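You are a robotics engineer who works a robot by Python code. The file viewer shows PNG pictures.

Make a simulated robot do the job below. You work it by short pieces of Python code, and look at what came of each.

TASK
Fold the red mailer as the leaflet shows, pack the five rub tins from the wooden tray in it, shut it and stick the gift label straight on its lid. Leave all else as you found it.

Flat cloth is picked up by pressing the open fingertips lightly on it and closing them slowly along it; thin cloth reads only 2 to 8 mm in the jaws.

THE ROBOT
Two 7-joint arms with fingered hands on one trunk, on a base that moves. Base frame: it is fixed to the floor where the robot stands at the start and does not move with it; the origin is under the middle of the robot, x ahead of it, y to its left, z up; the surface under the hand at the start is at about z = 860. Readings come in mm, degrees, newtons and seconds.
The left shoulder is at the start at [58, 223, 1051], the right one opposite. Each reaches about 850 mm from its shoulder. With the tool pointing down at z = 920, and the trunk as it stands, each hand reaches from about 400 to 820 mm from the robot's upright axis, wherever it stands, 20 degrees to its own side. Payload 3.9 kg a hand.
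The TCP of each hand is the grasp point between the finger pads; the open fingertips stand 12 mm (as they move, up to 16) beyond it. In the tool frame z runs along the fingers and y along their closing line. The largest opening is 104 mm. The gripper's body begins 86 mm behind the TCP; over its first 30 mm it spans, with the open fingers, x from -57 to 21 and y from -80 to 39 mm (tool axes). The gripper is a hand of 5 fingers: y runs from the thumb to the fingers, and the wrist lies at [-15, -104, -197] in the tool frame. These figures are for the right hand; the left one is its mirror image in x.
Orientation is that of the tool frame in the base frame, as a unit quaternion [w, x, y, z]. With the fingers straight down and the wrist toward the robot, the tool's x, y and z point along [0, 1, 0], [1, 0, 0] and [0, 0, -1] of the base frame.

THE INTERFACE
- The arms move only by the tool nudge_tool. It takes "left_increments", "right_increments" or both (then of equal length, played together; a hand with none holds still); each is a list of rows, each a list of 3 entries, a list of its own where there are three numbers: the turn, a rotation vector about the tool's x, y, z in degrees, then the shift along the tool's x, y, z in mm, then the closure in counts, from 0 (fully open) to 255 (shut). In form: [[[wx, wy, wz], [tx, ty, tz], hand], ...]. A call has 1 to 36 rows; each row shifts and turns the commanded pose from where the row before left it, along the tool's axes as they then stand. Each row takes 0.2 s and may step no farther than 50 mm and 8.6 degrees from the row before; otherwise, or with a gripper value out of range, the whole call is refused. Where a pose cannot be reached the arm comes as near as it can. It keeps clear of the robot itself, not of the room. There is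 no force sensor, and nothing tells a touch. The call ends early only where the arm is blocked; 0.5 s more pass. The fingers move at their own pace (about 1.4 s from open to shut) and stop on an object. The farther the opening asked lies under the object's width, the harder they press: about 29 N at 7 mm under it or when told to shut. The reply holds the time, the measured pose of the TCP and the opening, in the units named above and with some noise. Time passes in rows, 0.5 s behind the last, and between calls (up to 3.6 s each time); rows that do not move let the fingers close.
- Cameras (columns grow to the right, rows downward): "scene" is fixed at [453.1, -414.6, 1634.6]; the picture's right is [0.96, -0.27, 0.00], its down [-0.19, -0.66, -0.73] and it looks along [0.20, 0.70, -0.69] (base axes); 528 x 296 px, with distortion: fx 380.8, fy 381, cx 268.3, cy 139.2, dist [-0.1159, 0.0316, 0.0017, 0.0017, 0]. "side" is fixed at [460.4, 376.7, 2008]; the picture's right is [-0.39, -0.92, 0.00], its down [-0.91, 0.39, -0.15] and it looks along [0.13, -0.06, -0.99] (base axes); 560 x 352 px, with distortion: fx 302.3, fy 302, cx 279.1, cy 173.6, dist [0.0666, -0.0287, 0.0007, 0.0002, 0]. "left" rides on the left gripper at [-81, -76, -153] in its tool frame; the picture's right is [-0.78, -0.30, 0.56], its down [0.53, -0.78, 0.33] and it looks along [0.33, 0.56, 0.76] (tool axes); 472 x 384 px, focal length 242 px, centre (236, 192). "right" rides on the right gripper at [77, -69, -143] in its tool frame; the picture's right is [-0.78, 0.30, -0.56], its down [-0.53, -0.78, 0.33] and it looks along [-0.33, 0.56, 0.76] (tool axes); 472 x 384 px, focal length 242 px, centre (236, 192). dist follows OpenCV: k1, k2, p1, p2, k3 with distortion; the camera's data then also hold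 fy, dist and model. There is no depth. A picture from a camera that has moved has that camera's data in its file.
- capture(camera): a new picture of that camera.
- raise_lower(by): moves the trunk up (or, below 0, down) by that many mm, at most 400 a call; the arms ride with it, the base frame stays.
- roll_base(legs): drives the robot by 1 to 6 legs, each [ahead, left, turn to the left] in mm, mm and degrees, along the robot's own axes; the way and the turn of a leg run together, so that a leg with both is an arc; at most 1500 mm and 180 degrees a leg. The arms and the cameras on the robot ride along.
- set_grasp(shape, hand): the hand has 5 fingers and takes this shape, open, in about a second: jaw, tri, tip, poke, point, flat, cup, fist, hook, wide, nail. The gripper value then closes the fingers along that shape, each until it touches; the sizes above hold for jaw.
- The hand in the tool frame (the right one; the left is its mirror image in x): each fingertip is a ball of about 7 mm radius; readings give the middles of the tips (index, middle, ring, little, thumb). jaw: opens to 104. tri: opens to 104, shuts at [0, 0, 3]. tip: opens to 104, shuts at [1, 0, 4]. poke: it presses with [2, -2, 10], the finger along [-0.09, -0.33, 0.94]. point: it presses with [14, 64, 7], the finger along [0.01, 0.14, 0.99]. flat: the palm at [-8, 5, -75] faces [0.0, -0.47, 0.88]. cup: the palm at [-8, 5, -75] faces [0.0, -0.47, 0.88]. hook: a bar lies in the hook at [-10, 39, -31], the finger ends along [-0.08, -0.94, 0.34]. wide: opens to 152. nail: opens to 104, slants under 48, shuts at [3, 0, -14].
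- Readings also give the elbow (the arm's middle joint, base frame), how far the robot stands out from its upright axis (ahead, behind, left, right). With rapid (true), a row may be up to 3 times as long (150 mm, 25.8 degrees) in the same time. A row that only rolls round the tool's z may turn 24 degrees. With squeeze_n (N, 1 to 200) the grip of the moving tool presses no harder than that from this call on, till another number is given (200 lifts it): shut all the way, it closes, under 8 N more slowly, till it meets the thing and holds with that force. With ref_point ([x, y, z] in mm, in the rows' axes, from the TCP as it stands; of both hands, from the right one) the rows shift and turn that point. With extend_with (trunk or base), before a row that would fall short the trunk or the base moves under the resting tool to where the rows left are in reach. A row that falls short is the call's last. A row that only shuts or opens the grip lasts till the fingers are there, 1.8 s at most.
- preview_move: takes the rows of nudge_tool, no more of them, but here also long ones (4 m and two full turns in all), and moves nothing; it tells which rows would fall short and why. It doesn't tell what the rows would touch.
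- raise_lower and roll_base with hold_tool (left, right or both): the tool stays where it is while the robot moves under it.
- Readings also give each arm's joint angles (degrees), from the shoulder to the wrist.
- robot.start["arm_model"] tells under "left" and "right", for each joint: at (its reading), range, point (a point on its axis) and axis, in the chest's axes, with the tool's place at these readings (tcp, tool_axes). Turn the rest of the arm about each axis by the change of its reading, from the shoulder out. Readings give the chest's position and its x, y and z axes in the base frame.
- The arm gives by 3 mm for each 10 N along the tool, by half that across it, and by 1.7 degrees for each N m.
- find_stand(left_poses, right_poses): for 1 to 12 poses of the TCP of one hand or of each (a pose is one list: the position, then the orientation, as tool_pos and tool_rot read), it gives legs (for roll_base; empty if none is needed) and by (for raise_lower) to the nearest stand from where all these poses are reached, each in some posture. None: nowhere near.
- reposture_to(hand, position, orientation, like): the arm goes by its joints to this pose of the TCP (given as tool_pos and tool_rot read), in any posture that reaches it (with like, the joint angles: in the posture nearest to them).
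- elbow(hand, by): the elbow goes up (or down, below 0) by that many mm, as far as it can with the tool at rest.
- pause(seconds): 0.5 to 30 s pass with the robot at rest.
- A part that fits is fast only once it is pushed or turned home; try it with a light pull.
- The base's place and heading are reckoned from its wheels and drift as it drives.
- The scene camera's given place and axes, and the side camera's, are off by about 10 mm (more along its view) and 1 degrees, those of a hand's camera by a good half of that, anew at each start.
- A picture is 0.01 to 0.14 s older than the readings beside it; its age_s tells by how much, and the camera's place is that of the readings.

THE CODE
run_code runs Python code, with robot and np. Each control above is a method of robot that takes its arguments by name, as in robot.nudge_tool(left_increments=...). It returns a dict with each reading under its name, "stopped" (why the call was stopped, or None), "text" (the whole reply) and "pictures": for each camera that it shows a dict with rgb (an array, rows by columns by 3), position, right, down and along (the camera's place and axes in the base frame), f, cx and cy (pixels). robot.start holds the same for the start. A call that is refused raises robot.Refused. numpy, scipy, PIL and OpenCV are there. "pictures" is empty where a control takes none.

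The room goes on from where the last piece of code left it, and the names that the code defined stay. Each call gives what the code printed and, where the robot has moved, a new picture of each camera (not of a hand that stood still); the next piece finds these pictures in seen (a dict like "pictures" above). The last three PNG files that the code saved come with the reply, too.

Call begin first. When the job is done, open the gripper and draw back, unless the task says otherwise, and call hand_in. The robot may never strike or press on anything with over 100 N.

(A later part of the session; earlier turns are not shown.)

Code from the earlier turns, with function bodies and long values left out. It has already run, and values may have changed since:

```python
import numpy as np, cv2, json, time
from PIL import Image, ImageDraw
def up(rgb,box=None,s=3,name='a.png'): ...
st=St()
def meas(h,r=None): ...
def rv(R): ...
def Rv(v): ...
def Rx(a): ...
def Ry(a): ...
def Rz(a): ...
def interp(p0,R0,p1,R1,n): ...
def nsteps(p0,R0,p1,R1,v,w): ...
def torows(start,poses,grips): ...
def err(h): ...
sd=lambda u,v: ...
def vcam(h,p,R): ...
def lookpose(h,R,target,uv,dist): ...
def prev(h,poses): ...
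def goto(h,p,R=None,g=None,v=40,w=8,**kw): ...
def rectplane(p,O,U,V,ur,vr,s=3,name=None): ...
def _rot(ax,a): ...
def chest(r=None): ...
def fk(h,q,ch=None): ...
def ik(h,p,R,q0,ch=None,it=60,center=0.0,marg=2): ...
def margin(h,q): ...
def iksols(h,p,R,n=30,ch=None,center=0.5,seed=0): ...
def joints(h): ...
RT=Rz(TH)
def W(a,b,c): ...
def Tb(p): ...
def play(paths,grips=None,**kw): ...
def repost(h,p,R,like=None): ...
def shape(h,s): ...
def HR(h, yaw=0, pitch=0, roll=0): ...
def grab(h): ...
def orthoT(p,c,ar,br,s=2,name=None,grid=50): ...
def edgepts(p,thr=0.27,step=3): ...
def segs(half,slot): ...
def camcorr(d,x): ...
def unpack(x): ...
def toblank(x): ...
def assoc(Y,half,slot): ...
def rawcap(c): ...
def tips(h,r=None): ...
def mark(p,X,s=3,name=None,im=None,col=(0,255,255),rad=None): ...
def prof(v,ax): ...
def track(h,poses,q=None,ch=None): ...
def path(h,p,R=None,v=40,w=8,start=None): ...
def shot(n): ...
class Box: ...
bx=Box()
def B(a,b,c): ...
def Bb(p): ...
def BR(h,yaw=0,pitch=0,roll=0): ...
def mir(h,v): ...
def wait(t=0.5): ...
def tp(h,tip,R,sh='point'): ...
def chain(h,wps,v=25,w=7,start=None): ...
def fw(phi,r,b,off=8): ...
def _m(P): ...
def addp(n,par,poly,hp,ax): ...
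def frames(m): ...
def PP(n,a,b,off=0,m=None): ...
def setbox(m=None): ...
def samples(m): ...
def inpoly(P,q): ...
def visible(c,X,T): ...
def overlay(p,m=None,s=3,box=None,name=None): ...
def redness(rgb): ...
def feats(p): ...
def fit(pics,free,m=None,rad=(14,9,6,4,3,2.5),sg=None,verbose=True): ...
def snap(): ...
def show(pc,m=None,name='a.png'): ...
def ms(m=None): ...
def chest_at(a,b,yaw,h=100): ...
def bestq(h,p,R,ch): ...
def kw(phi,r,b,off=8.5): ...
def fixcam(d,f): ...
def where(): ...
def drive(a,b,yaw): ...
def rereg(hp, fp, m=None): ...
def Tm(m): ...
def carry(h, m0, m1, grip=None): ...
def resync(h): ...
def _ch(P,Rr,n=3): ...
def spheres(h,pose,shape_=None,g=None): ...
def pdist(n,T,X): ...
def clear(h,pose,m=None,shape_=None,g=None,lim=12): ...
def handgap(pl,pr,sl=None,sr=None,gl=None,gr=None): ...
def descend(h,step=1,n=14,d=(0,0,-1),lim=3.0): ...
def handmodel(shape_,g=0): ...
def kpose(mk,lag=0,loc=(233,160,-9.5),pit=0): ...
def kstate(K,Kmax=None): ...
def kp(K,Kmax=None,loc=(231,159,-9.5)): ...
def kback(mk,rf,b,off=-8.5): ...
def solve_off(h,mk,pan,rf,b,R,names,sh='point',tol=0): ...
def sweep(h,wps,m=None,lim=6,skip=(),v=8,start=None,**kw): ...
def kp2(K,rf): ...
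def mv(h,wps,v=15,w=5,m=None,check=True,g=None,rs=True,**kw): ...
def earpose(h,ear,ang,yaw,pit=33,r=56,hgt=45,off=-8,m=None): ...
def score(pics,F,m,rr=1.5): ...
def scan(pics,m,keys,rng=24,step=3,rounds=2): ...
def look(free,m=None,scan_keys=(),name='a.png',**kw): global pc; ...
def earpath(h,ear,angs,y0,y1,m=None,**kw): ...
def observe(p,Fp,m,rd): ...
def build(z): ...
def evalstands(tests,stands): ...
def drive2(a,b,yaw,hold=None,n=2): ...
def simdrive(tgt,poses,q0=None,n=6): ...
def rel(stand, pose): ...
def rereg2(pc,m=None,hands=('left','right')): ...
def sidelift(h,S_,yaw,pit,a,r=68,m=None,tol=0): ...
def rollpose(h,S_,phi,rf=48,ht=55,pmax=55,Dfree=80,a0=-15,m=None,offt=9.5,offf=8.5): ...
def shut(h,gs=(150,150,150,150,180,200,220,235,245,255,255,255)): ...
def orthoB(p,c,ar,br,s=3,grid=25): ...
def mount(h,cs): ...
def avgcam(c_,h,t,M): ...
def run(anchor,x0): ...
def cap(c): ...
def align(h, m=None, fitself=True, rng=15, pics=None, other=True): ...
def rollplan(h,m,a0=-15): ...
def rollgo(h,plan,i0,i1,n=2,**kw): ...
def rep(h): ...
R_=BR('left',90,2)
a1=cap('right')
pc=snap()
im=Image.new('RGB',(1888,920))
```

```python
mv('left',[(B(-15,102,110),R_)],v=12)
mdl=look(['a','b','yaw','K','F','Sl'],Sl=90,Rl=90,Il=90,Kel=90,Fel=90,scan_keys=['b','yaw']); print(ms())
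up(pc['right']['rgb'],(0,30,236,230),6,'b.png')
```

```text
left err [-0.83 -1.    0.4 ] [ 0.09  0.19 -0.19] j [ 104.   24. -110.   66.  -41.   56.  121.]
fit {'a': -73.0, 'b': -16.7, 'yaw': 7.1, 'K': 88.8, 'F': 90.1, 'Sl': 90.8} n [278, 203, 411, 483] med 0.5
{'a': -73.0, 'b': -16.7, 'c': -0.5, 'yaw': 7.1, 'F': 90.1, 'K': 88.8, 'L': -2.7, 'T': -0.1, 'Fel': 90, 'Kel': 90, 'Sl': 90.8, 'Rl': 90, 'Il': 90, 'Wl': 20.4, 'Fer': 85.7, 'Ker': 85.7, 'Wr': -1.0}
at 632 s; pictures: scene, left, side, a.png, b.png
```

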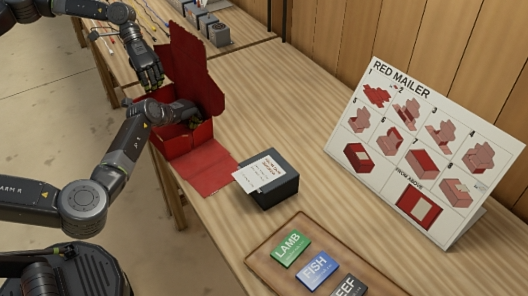

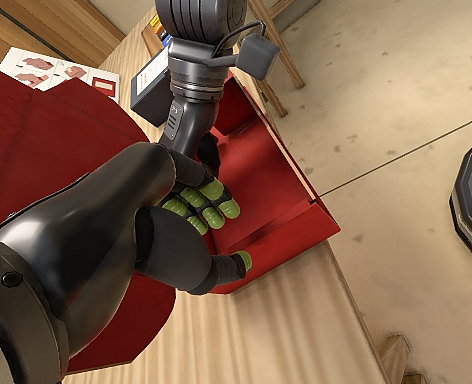

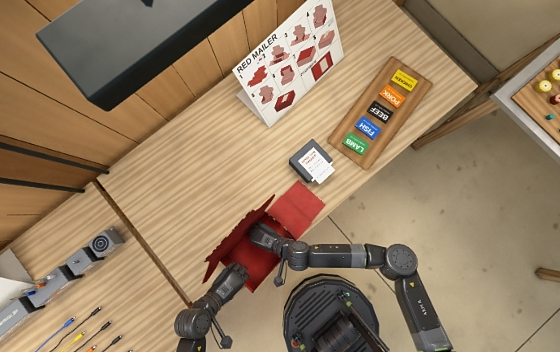

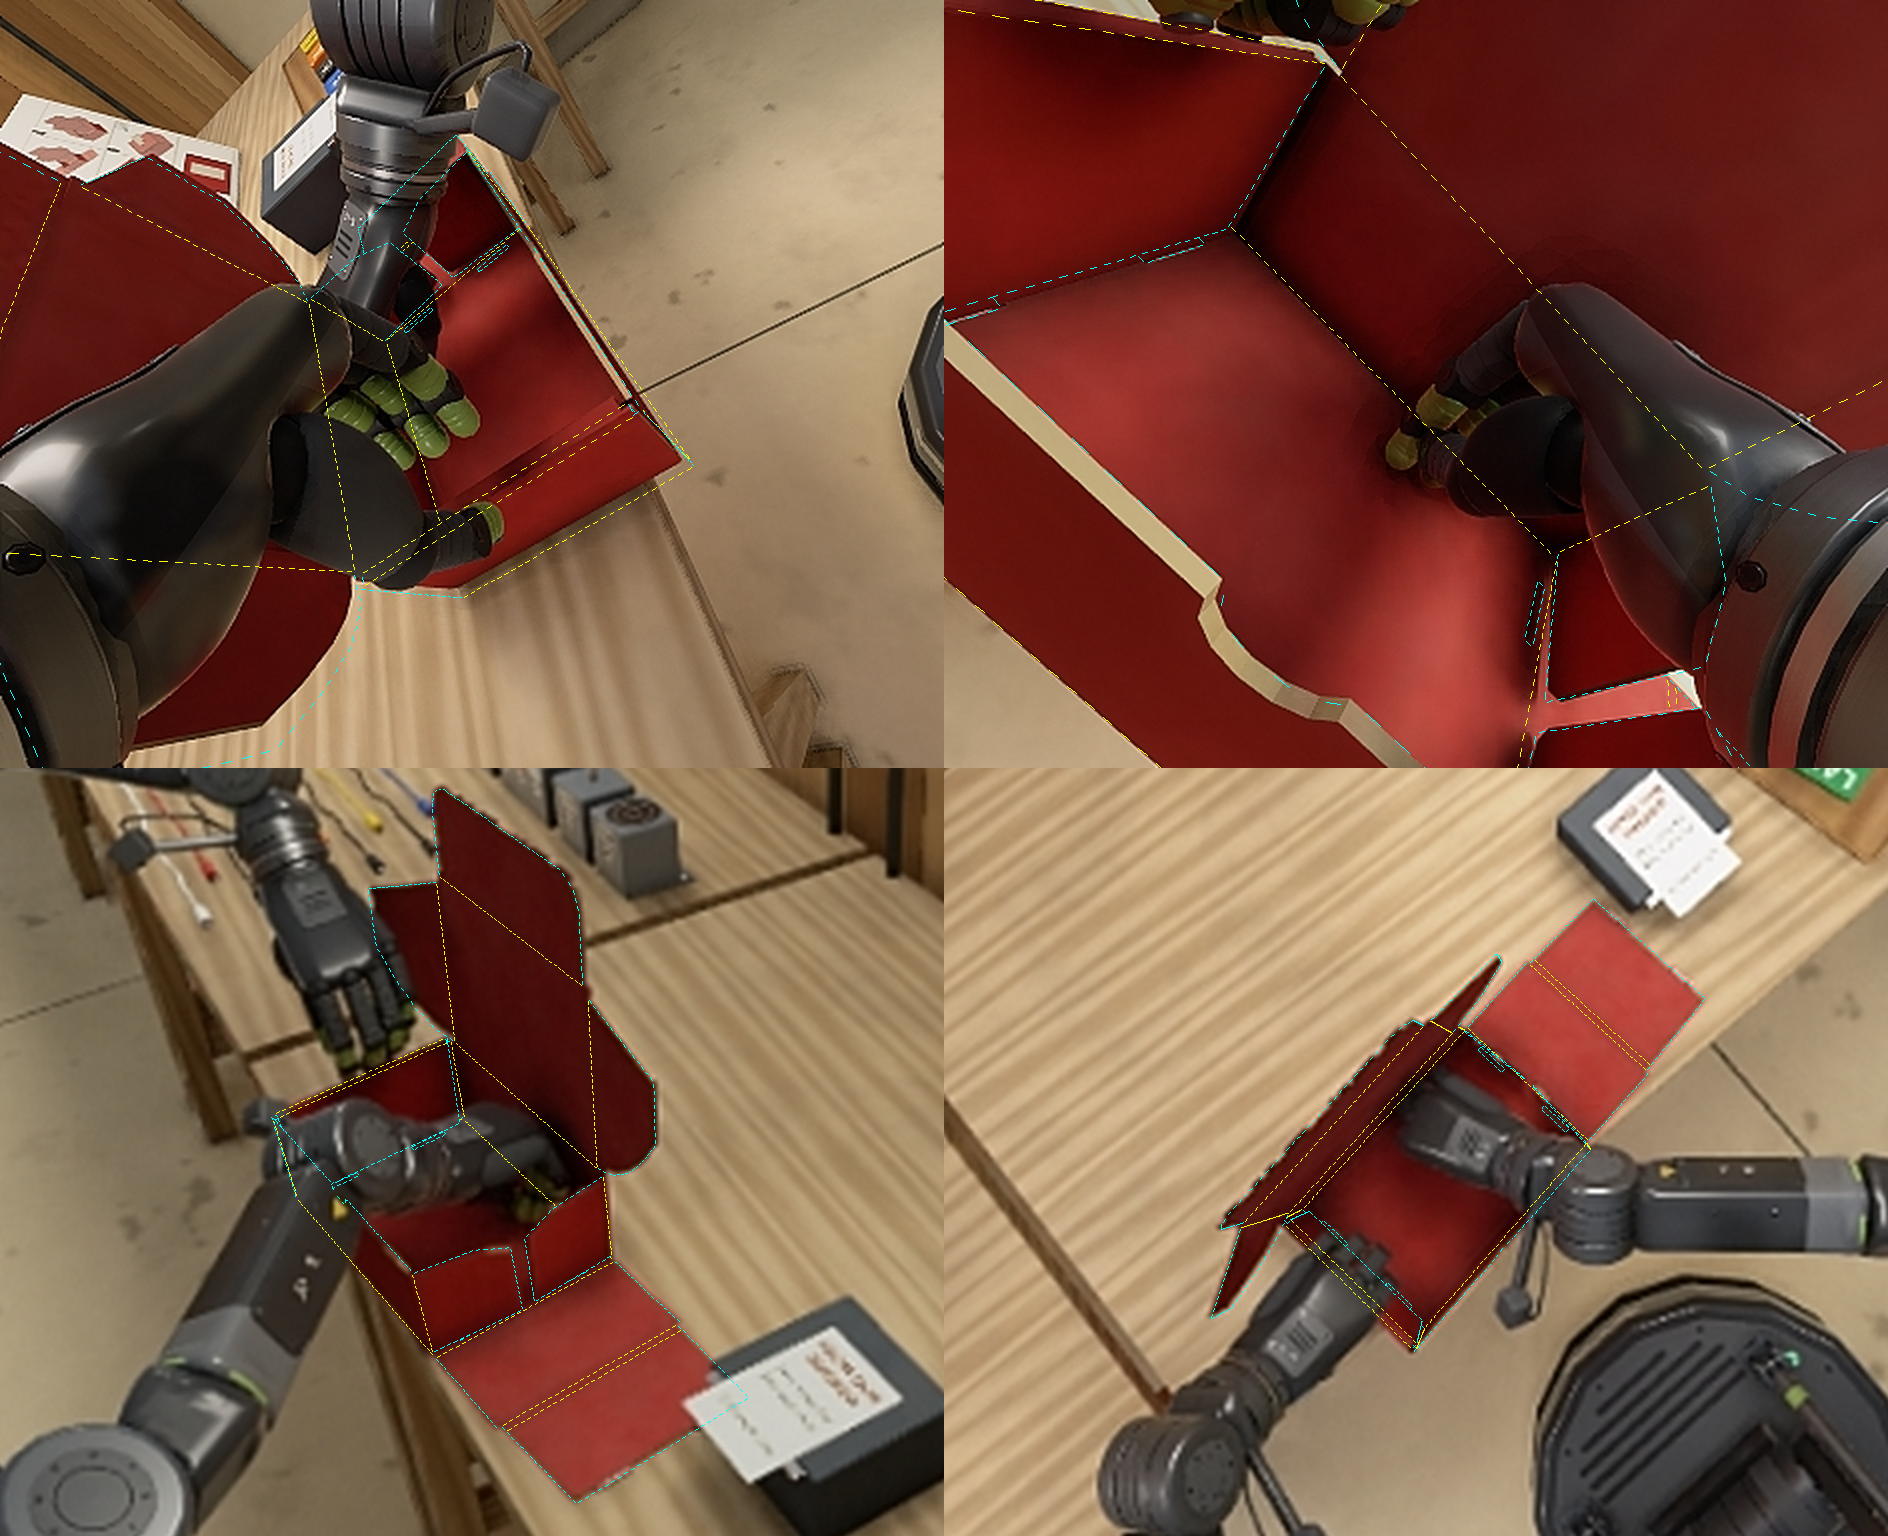

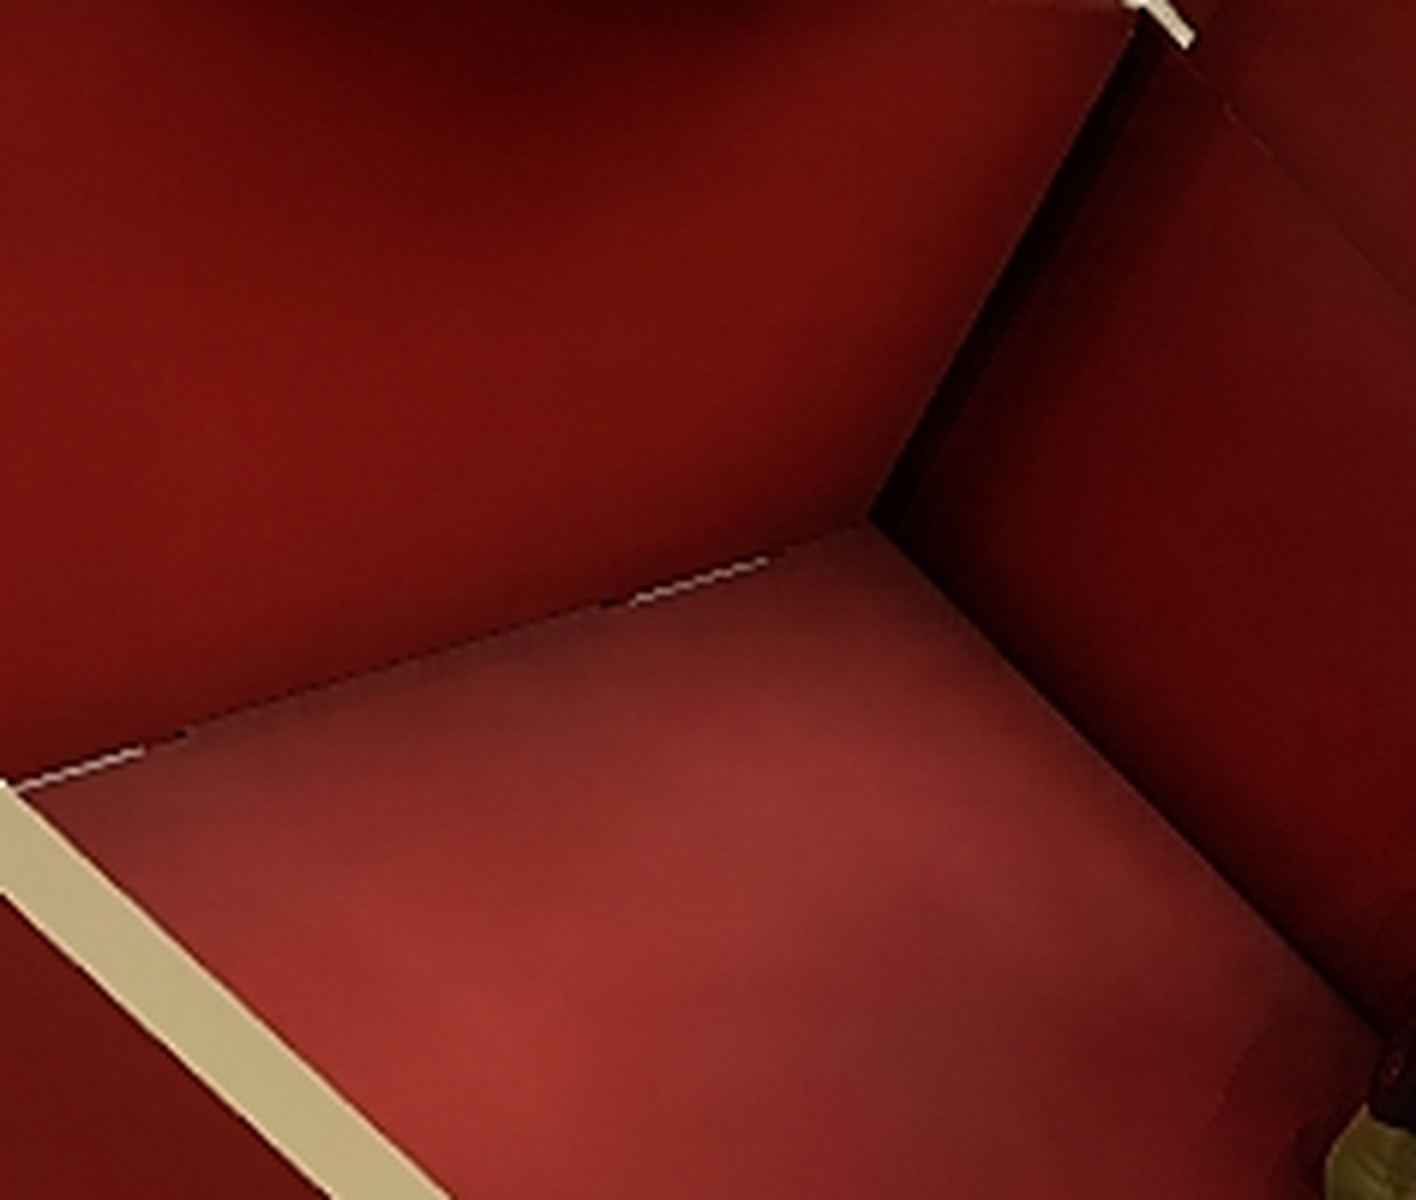

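```python
mdl.update(Sl=90.5); setbox()
R_=BR('left',90,2)
mv('left',[(B(-15,106,105),R_),(B(-15,106,48),R_)],v=12)
play({'left':[st.cmd['left']]*7},{'left':[200,215,230,245,255,255,255]},squeeze_n=18); rep('left')
p,R=st.cmd['right']
mv('right',[(p+[0,0,14],R),(B(10,-25,45),BR('right',20,12)),(B(-15,-25,140),BR('right',20,15))],v=14,w=3)
m0=dict(mdl); m1=dict(mdl,a=-73,b=85,yaw=-6)
resync('left'); g0=st.cmd['left']
ways=[carry('left',m0,{k:m0[k]*(1-t)+m1[k]*t for k in m0},g0) for t in np.linspace(0,1,16)[1:]]
ways=[(p+[0,0,1.0],R) for p,R in ways]
print(track('left',ways)[:2],clear('right',st.cmd['right'],m1,lim=20))
mv('left',ways,v=8,w=2); rep('left')
mdl=look(['a','b','yaw','K'],m=m1,scan_keys=['a','b','yaw']); print(ms())
```

```text
left err [ 0.09  0.68 -1.1 ] [ 0.08  0.22 -0.03] j [  99.   25. -112.   68.  -43.   49.  120.]
left err [-0.2 -0.2 -0.5] w 8.1 tips [[-22.2, 97.0, 45.0], [-3.7, 95.6, 45.5], [-14.4, 115.5, 45.7]]
right err [ 0.77  0.15 -1.9 ] [-0.18  0.34  0.11] j [ 78.  36. -68. 101.  51. -62.  37.]
(np.float64(0.02785486983417144), 35.61898467884889) {}
left err [-0.16 -0.84 -0.84] [-0.22  0.18  0.23] j [  94.   26. -105.   47.  -39.   73.   94.]
left err [-0.5 -0.7 -0.8] w 5.9 tips [[12.7, 199.2, 43.9], [31.0, 195.0, 43.8], [22.1, 215.9, 45.1]]
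fit {'a': -63.5, 'b': 81.9, 'yaw': -0.6, 'K': 88.9} n [338, 378, 469, 449] med 0.5
{'a': -63.5, 'b': 81.9, 'c': -0.5, 'yaw': -0.6, 'F': 90.1, 'K': 88.9, 'L': -2.7, 'T': -0.1, 'Fel': 90, 'Kel': 90, 'Sl': 90.5, 'Rl': 90, 'Il': 90, 'Wl': 20.4, 'Fer': 85.7, 'Ker': 85.7, 'Wr': -1.0}
at 644 s; pictures: scene, right, left, side, a.png
```

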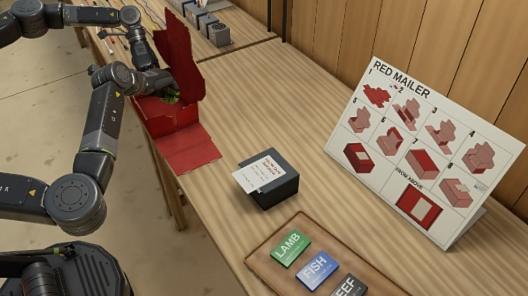

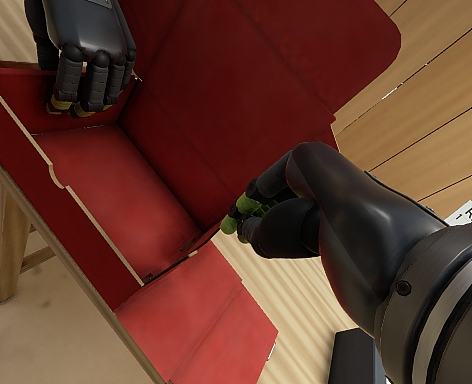

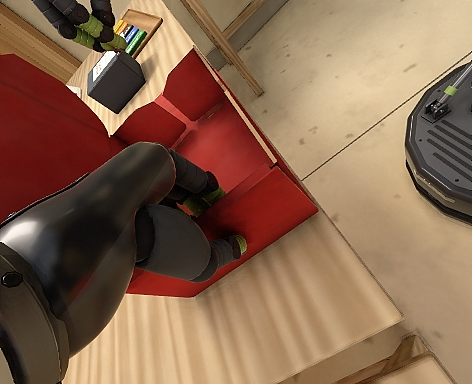

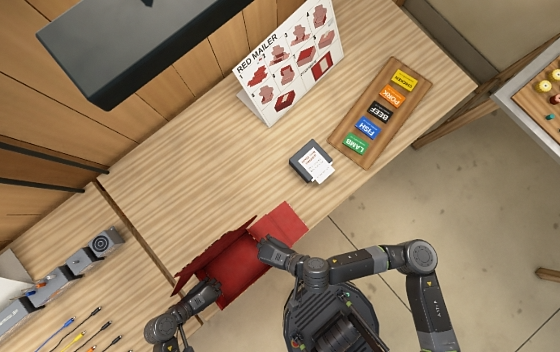

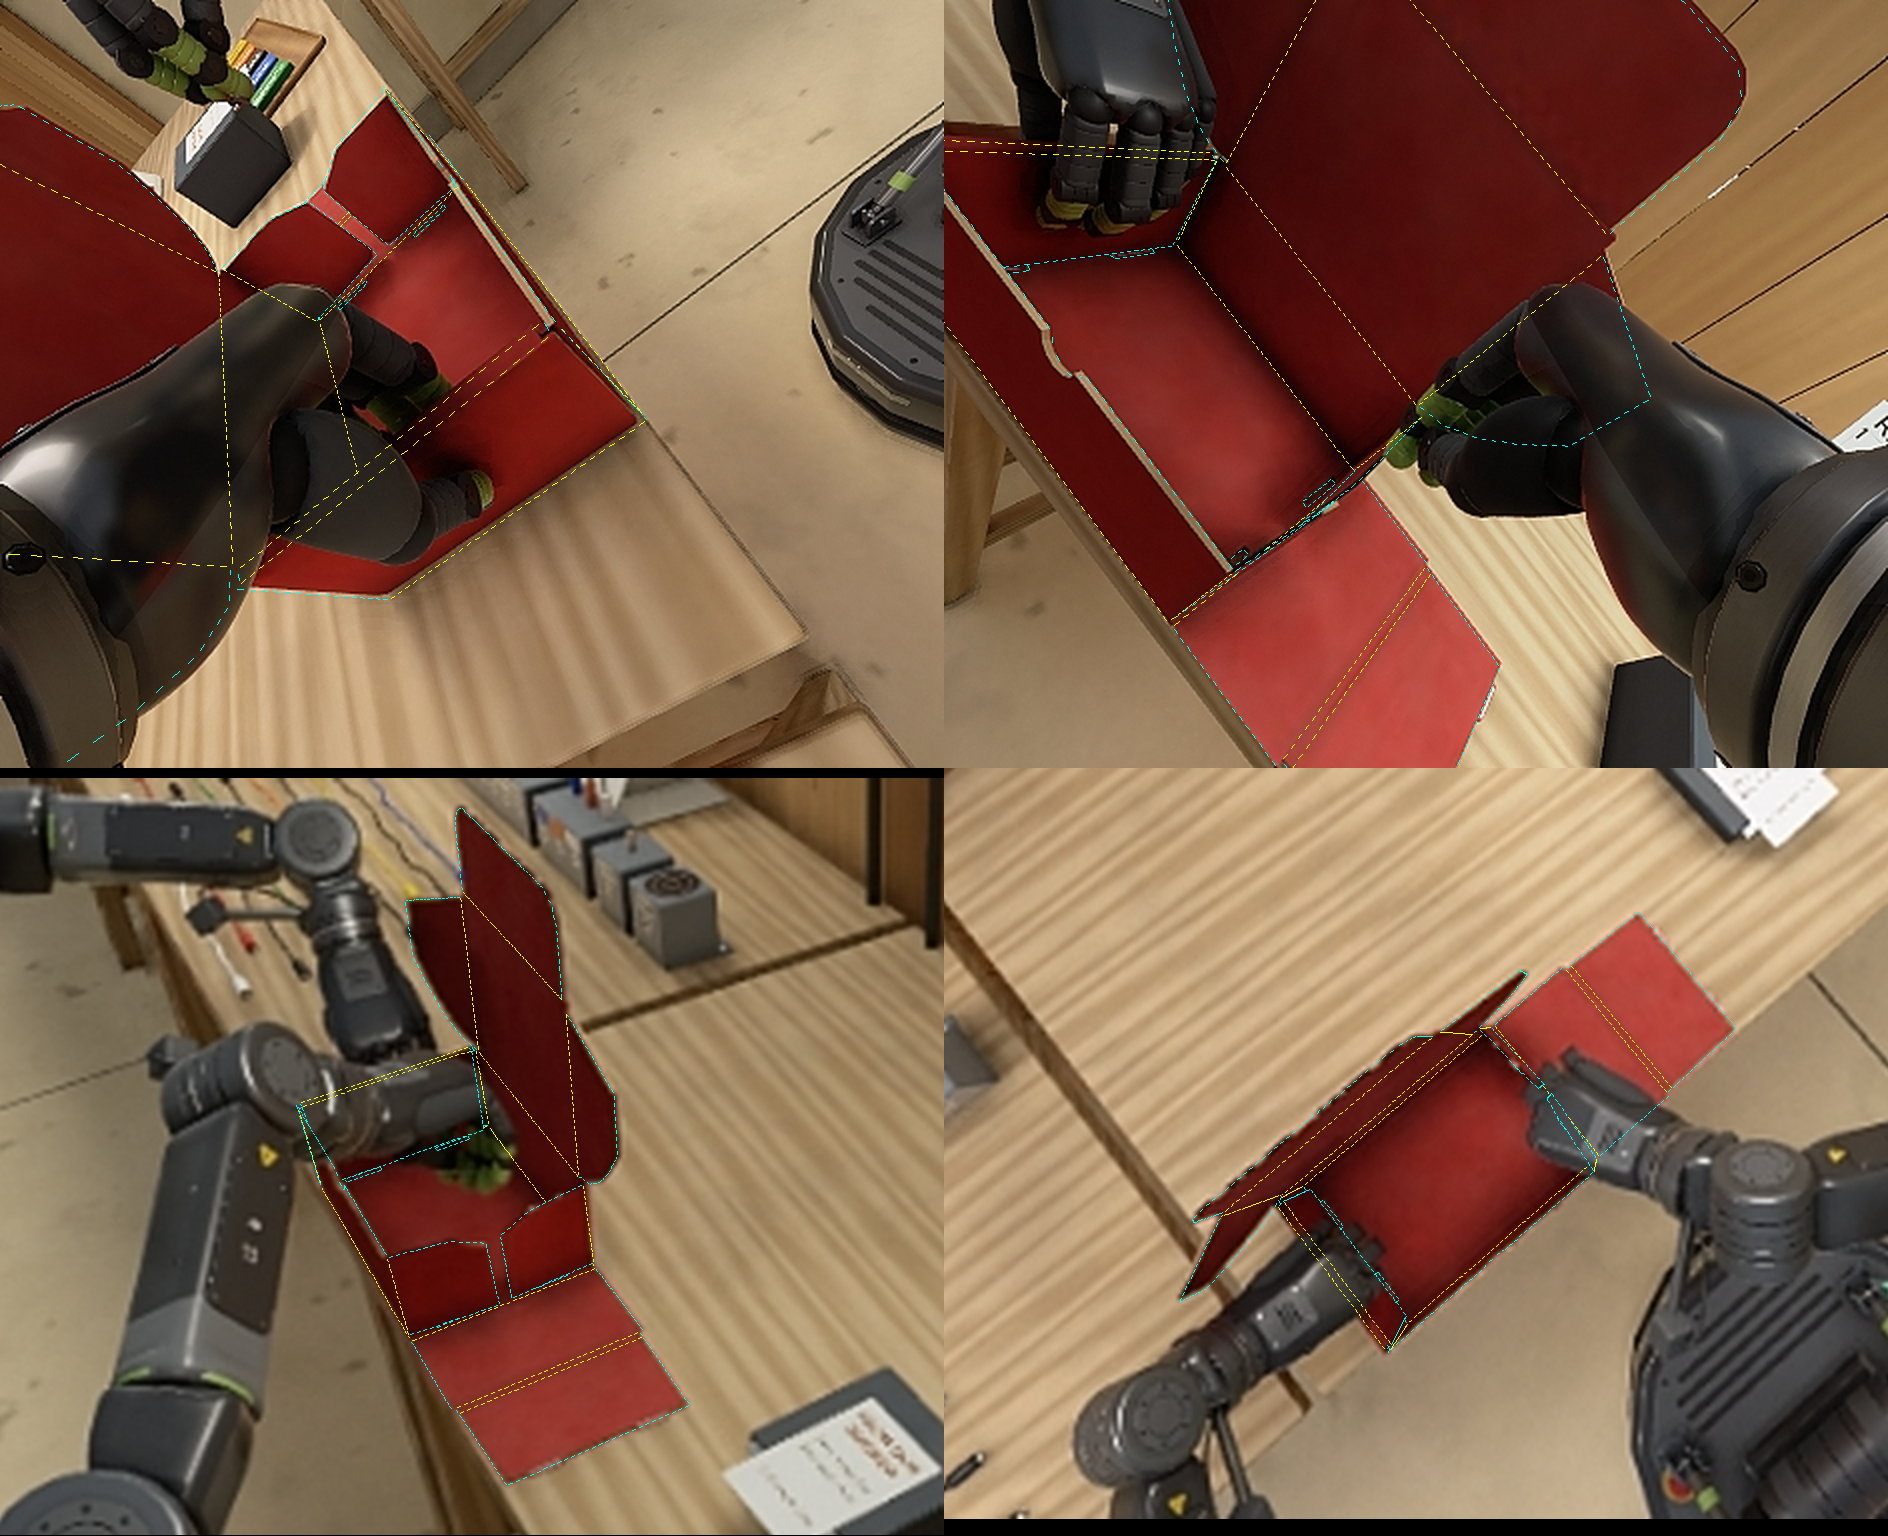

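```python
def slide(h,m0,m1,n=None,dz=0):
    resync(h); g0=st.cmd[h]
    n=n or int(max(3,np.hypot(m1['a']-m0['a'],m1['b']-m0['b'])/8,abs(m1['yaw']-m0['yaw'])/1.5))
    ways=[carry(h,m0,{k:m0[k]*(1-t)+m1[k]*t for k in m0},g0) for t in np.linspace(0,1,n+1)[1:]]
    mv(h,[(p+[0,0,dz],R) for p,R in ways],v=10,w=2.5)
m1=dict(mdl,a=-72,b=85,yaw=-6.3)
slide('left',mdl,m1)
mdl=look(['a','b','yaw','K'],m=m1,scan_keys=['a','b','yaw'],name=None); print(ms()); setbox(); rep('left')
orthoB(pc['side'],-2,(-150,100),(-350,300),2).save('a.png')
```

```text
left err [ 0.24 -0.04  0.26] [-0.09  0.22  0.27] j [  93.   23. -104.   39.  -39.   80.   87.]
fit {'a': -67.9, 'b': 85.4, 'yaw': -4.4, 'K': 88.8} n [293, 383, 452, 443] med 0.51
{'a': -67.9, 'b': 85.4, 'c': -0.5, 'yaw': -4.4, 'F': 90.1, 'K': 88.8, 'L': -2.7, 'T': -0.1, 'Fel': 90, 'Kel': 90, 'Sl': 90.5, 'Rl': 90, 'Il': 90, 'Wl': 20.4, 'Fer': 85.7, 'Ker': 85.7, 'Wr': -1.0}
left err [ 0.2 -0.1  0.3] w 6.3 tips [[-21.8, 99.3, 45.3], [-4.9, 98.9, 44.7], [-13.4, 118.1, 46.5]]
at 645 s; pictures: scene, left, side, a.png
```

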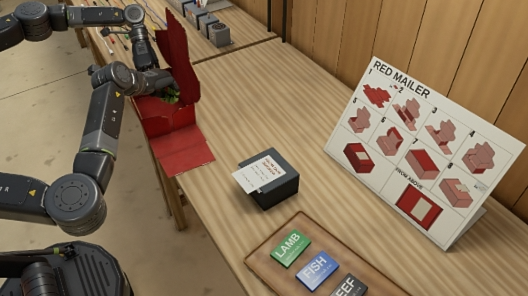

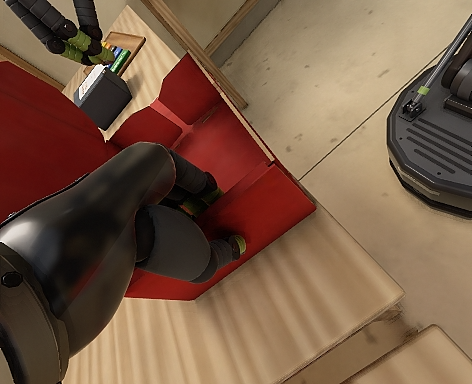

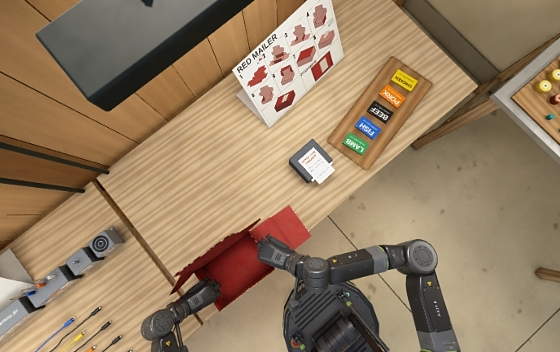

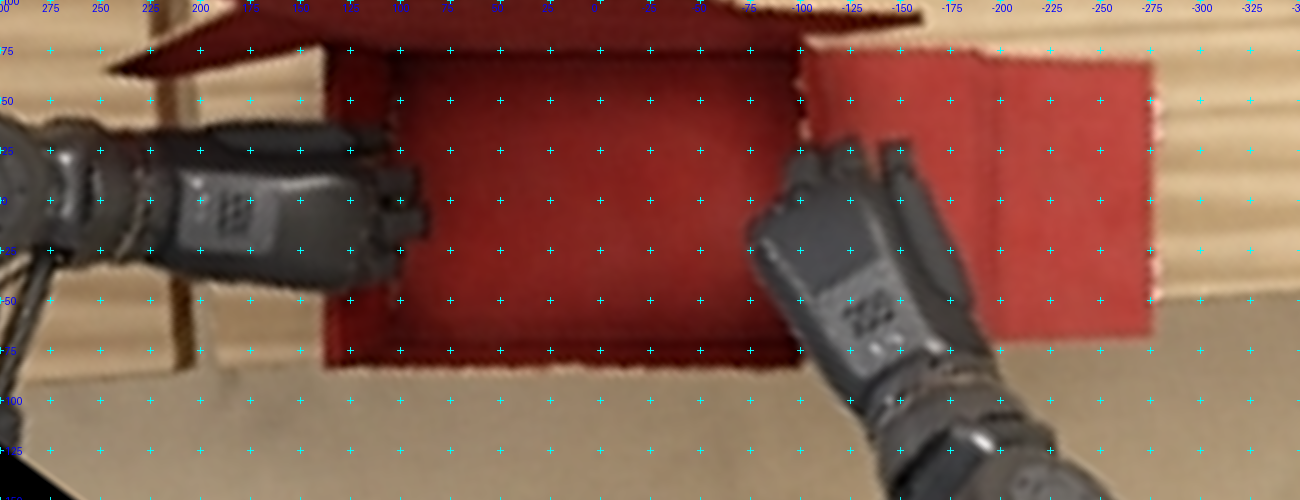

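```python
m1=dict(mdl,a=mdl['a']-6,yaw=mdl['yaw']-1.8)
slide('left',mdl,m1)
play({'left':[st.cmd['left']]*5},{'left':[230,200,170,170,170]},squeeze_n=200)
p,R=st.cmd['left']; mv('left',[(p+[0,0,95],R)],v=15)
mdl=look(['a','b','yaw','K'],m=m1,scan_keys=['a','b','yaw'],name=None); print(ms()); setbox()
orthoB(pc['side'],-2,(-150,100),(-350,300),2).save('a.png')
w=where(); drive2(-940,w[1],w[2],None,1)
stand=(-666,38,0); ch=chest_at(*stand)
PRr=tp('right',B(-170,-180,0),BR('right',15,50)); PLl=(B(-20,30,150),BR('left',20,10))
qr=ik('right',*PRr,[16,42,-59,110,-63,-47,101],ch,center=.3)[0]; ql=ik('left',*PLl,[70,26,-71,77,50,-54,27],ch,center=.3)[0]; print(ql,qr)
def repost2(h,pose,like,mids):
    try: repost(h,*pose,like=like); return
    except robot.Refused as e: print(h,'direct refused')
    for mid in mids:
        q,a,b=ik(h,*mid,like,center=.3)
        try: repost(h,*mid,like=q); break
        except robot.Refused: print('mid refused')
    try: repost(h,*pose,like=like)
    except robot.Refused: print('still refused; going straight'); mv(h,[pose],v=30,w=7)
repost2('right',rel(stand,PRr),qr,[rel(stand,(B(-150,-180,60),BR('right',30,50)))])
repost2('left',rel(stand,PLl),ql,[rel(stand,(B(-20,60,150),BR('left',30,45))),rel(stand,(B(-20,60,110),BR('left',30,55)))])
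```

```text
left err [0.48 0.61 0.02] [0.03 0.17 0.12] j [  93.   22. -104.   39.  -39.   82.   86.]
left err [ 1.08 -1.79  0.12] [ 0.26  0.06 -0.22] j [ 101.   23. -103.   39.  -39.   89.   91.]
fit {'a': -71.3, 'b': 84.5, 'yaw': -5.3, 'K': 88.8} n [349, 404, 456, 449] med 0.51
{'a': -71.3, 'b': 84.5, 'c': -0.5, 'yaw': -5.3, 'F': 90.1, 'K': 88.8, 'L': -2.7, 'T': -0.1, 'Fel': 90, 'Kel': 90, 'Sl': 90.5, 'Rl': 90, 'Il': 90, 'Wl': 20.4, 'Fer': 85.7, 'Ker': 85.7, 'Wr': -1.0}
stand [-944.14   36.91   -0.1 ] []
[ 81.9   35.65 -69.51  99.15  55.47 -66.6   37.88] [ -2.3   46.47 -55.52 125.17 -72.34 -53.09  97.21]
right repost (array([0.71, 0.92, 0.46]), array([0.07, 0.09, 0.09])) [ -3.6  45.5 -53.9 125.6 -72.1 -52.   96. ]
left repost (array([-0.9 , -0.22,  0.3 ]), array([ 0.  , -0.24,  0.14])) [ 83.1  36.2 -71.2  99.3  56.  -65.5  38.6]
at 660 s; pictures: scene, right, left, side, a.png
```

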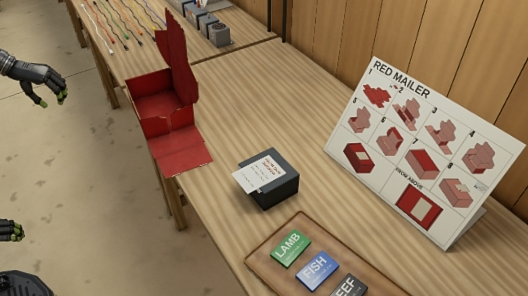

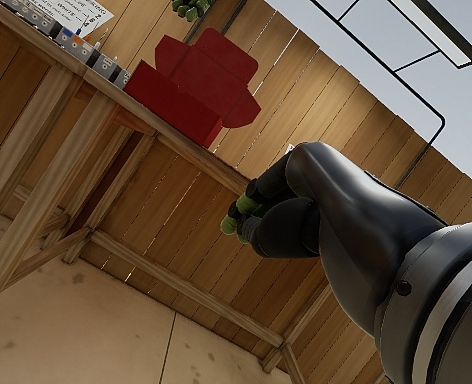

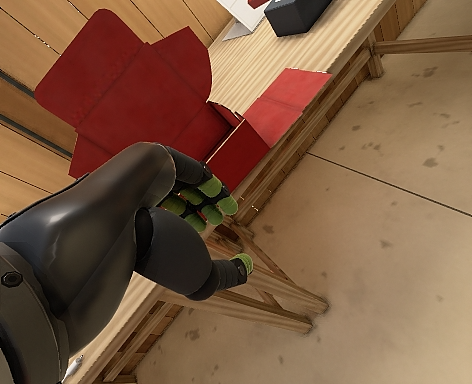

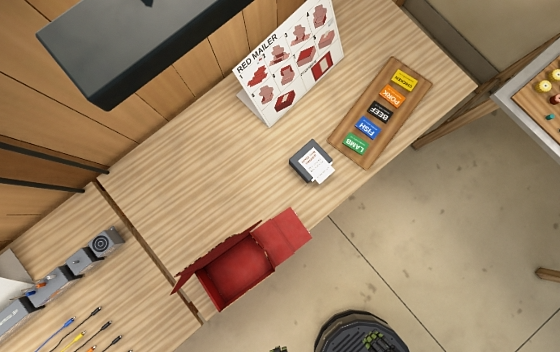

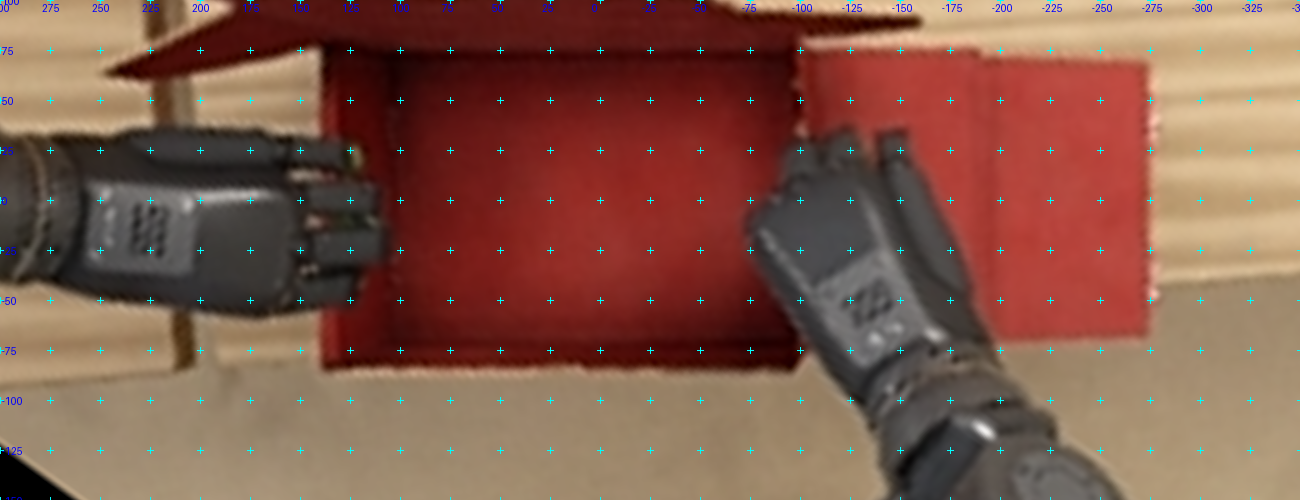

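```python
shape('right','point'); shut('left')
drive2(-668,38,0,None,1)
mdl=align('right'); setbox()
mdl=look(['K','F','Fer','Ker','Wr','L']); print(ms()); print(Bb(tips('right'))[0],Bb(meas('left')[0]),st.last['left_fingertips'])
```

```text
right point [[14.4, 65.5, -2.1], [-10.3, -7.5, -52.9], [-25.5, -11.7, -57.4], [-38.5, -9.2, -61.8], [18.5, 32.9, -27.3]] 0.0
[[-6.0, 5.5, 3.9], [11.3, 2.4, 2.9], [27.5, 3.0, -0.7], [42.3, 5.8, -11.7], [1.0, 2.2, -0.1]] 0.0
stand [-664.78   30.54   -0.1 ] []
fit {'a': -60.4, 'b': 79.1, 'yaw': -5.8} n [303] med 0.77
fit {'a': -70.1, 'b': 86.2, 'yaw': -5.7} n [633, 447] med 0.26
fit {'a': -66.2, 'b': 86.8} n [459] med 0.56
fix [ 3.01  1.87 -0.72] coff [ 5.72 -7.79  0.  ]
fit {'K': 88.0, 'F': 88.4, 'Fer': 82.2, 'Ker': 84.1, 'Wr': -0.6, 'L': -1.4} n [443, 299, 616, 469] med 0.5
{'a': -60.4, 'b': 79.1, 'c': -0.5, 'yaw': -5.8, 'F': 88.4, 'K': 88.0, 'L': -1.4, 'T': -0.1, 'Fel': 90, 'Kel': 90, 'Sl': 90.5, 'Rl': 90, 'Il': 90, 'Wl': 20.4, 'Fer': 82.2, 'Ker': 84.1, 'Wr': -0.6}
[-180.47 -179.62    1.1 ] [-31.67  31.17 148.7 ] [[-6.0, 5.5, 3.9], [11.3, 2.4, 2.9], [27.5, 3.0, -0.7], [42.3, 5.8, -11.7], [1.0, 2.2, -0.1]]
at 669 s; pictures: scene, right, left, side, a.png
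```

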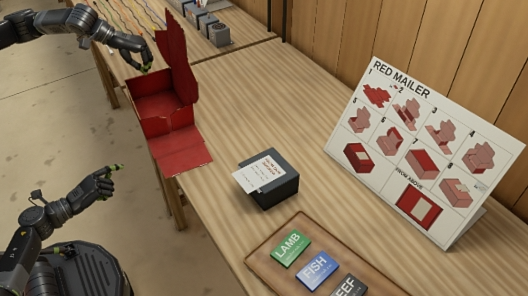

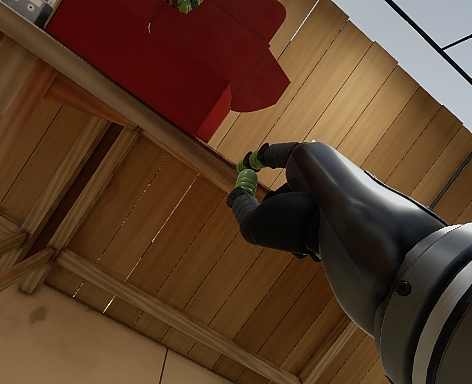

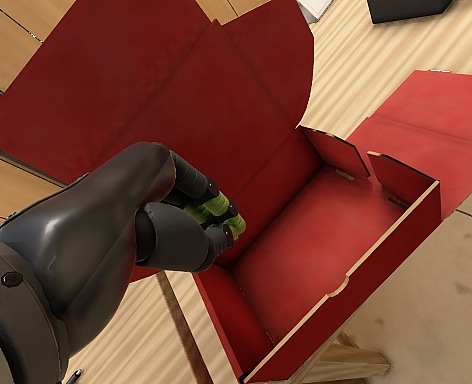

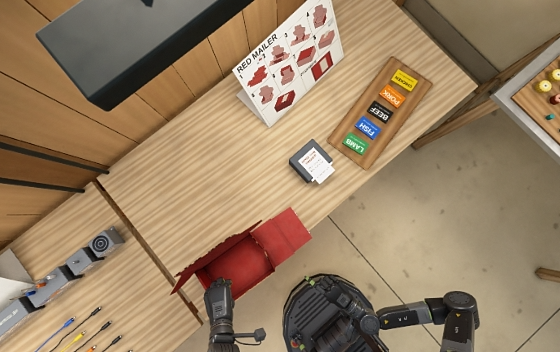

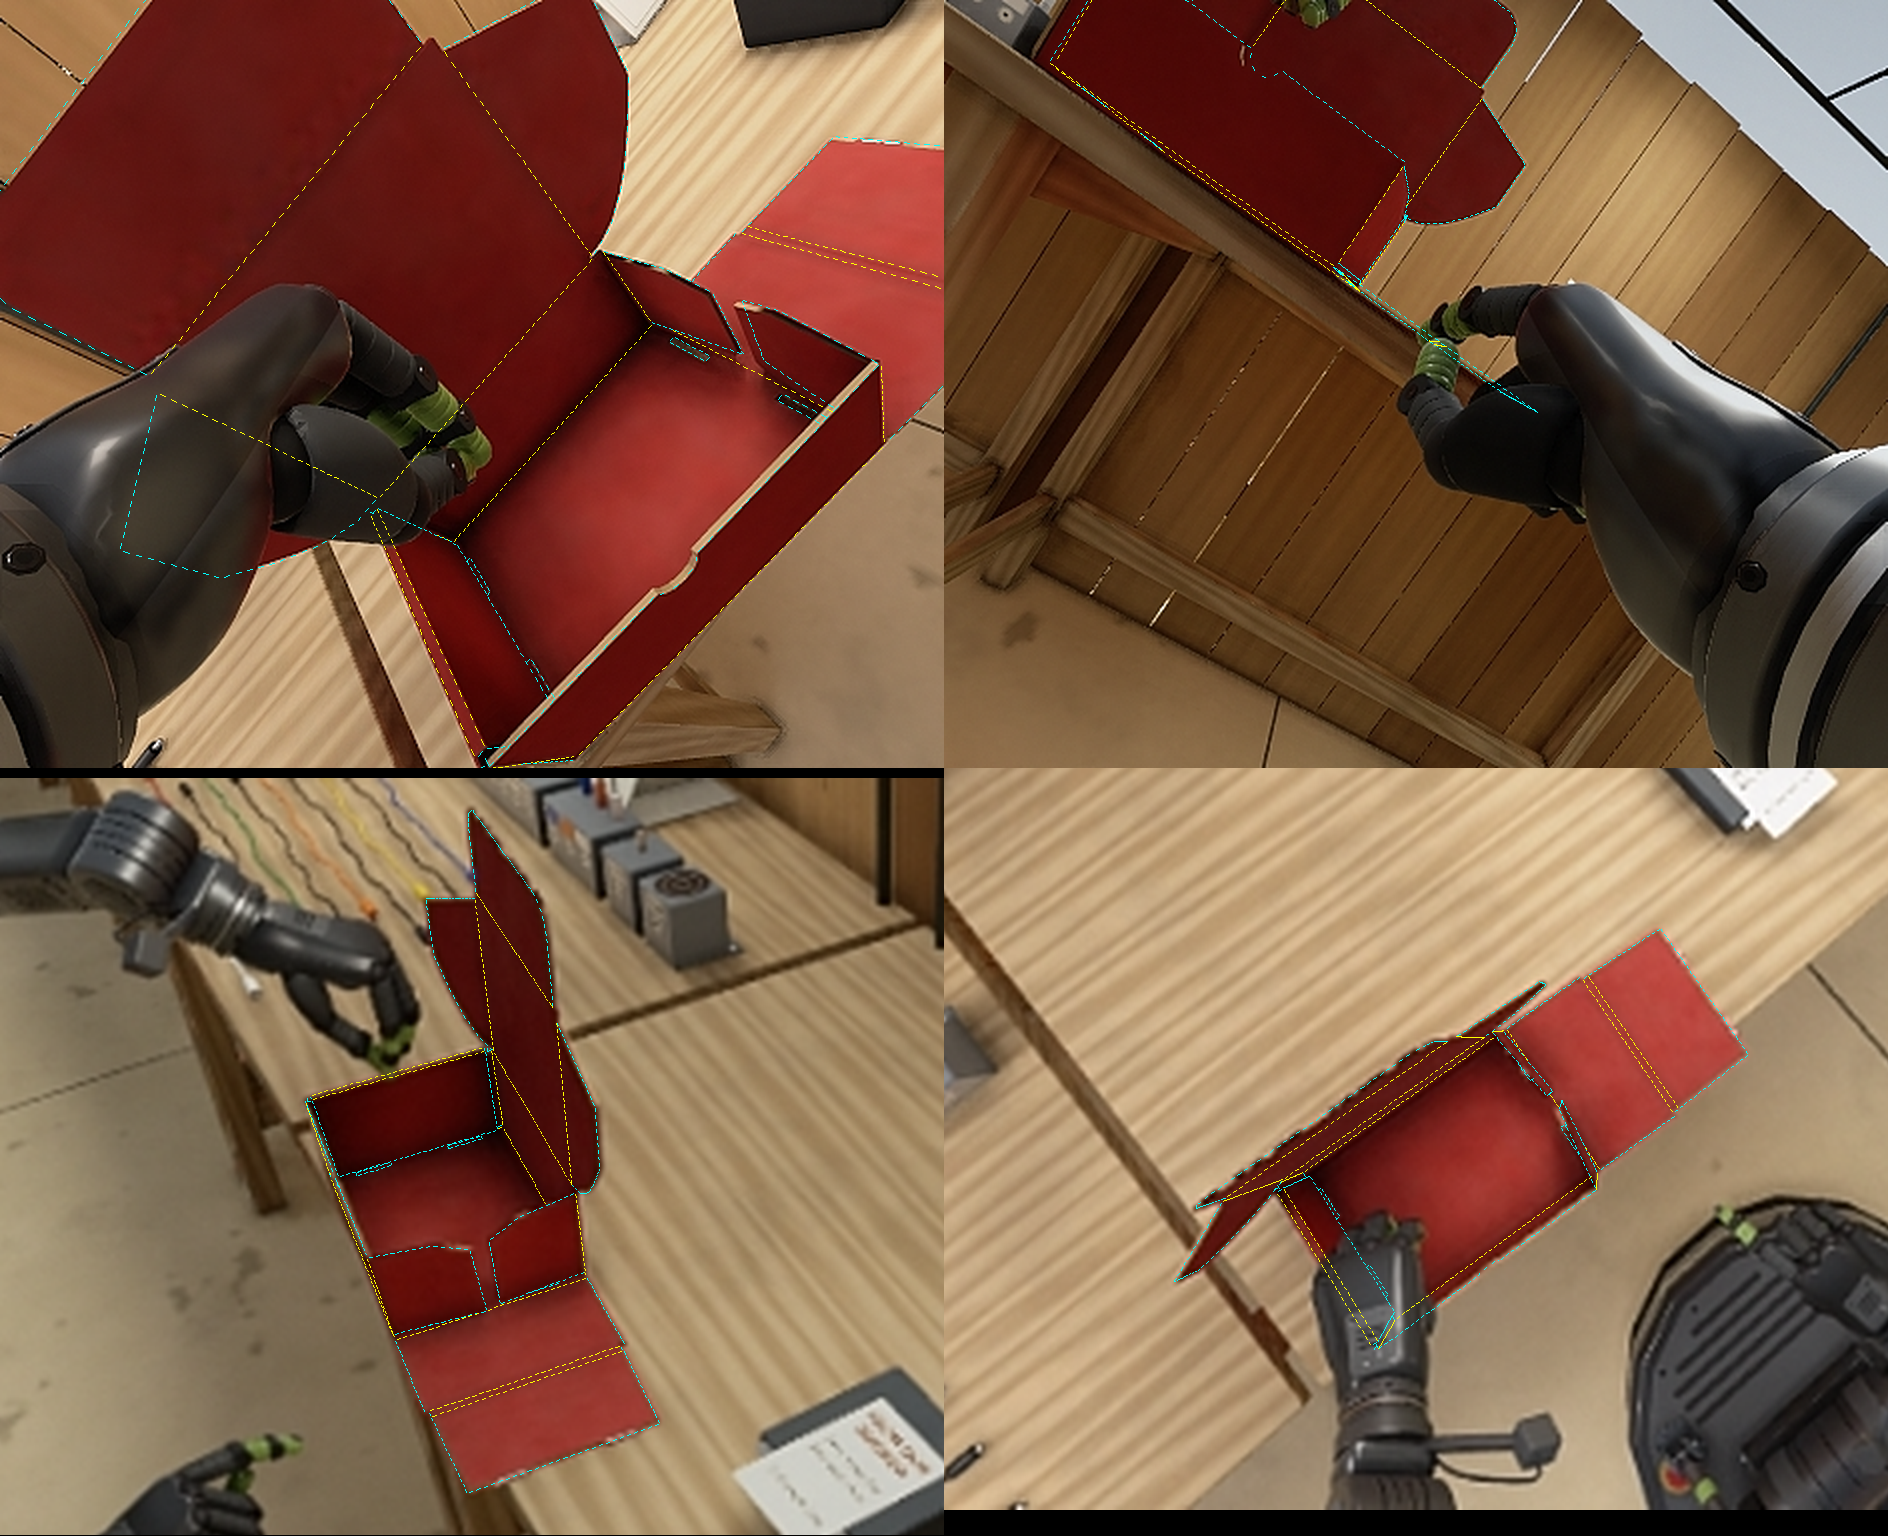

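```python
def shiftframe(da,db):
    d=RT@[da,db,0]; mdl['a']+=da; mdl['b']+=db; st.fix=st.fix+[da,db,0]
    setbox(); return d
st.coff['left']=st.coff['left']+shiftframe(-4.5,2.0)
print(ms(),RT.T@st.coff['left'])
R_=BR('left',20,12); o=-st.coff['left']
w_=[(B(10,32,60)+o,R_),(B(15,32,20)+o,R_)]
print(sweep('left',w_,lim=8))
mv('left',w_,v=18,w=4)
mv('left',[(B(15,32,5)+o,R_)],v=4); rep('left')
mv('right',[tp('right',B(-100,-176,-22),BR('right',15,50))],v=15)
mdl=look(['K'],name='a.png'); m_=fit([pc['right']],['a','b'],mdl); m_=fit([pc['left']],['a','b','yaw'],mdl)
```

```text
{'a': -64.9, 'b': 81.1, 'c': -0.5, 'yaw': -5.8, 'F': 88.4, 'K': 88.0, 'L': -1.4, 'T': -0.1, 'Fel': 90, 'Kel': 90, 'Sl': 90.5, 'Rl': 90, 'Il': 90, 'Wl': 20.4, 'Fer': 82.2, 'Ker': 84.1, 'Wr': -0.6} [ 1.22 -5.79  0.  ]
{'base': (7.0, 9, 18)}
left err [-0.81  0.74  0.4 ] [0.05 0.28 0.11] j [ 71.  33. -76.  87.  45. -48.  36.]
left err [-1.01  0.24  5.9 ] [-0.15 -0.36  0.02] j [ 70.  33. -75.  87.  44. -47.  37.]
left err [-0.9  0.4  5.9] w 0.0 tips [[16.0, 30.3, 8.3], [18.9, 47.7, 8.6], [14.6, 38.3, 11.5]]
right err [-1.02  1.59  0.06] [-0.07  0.17  0.16] j [  6.  40. -52. 113. -67. -44.  98.]
fit {'K': 88.0} n [129, 193, 568, 466] med 0.5
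fit {'a': -59.4, 'b': 79.4} n [228] med 0.75
fit {'a': -63.9, 'b': 84.7, 'yaw': -6.8} n [158] med 0.81
at 675 s; pictures: scene, right, left, side, a.png
```

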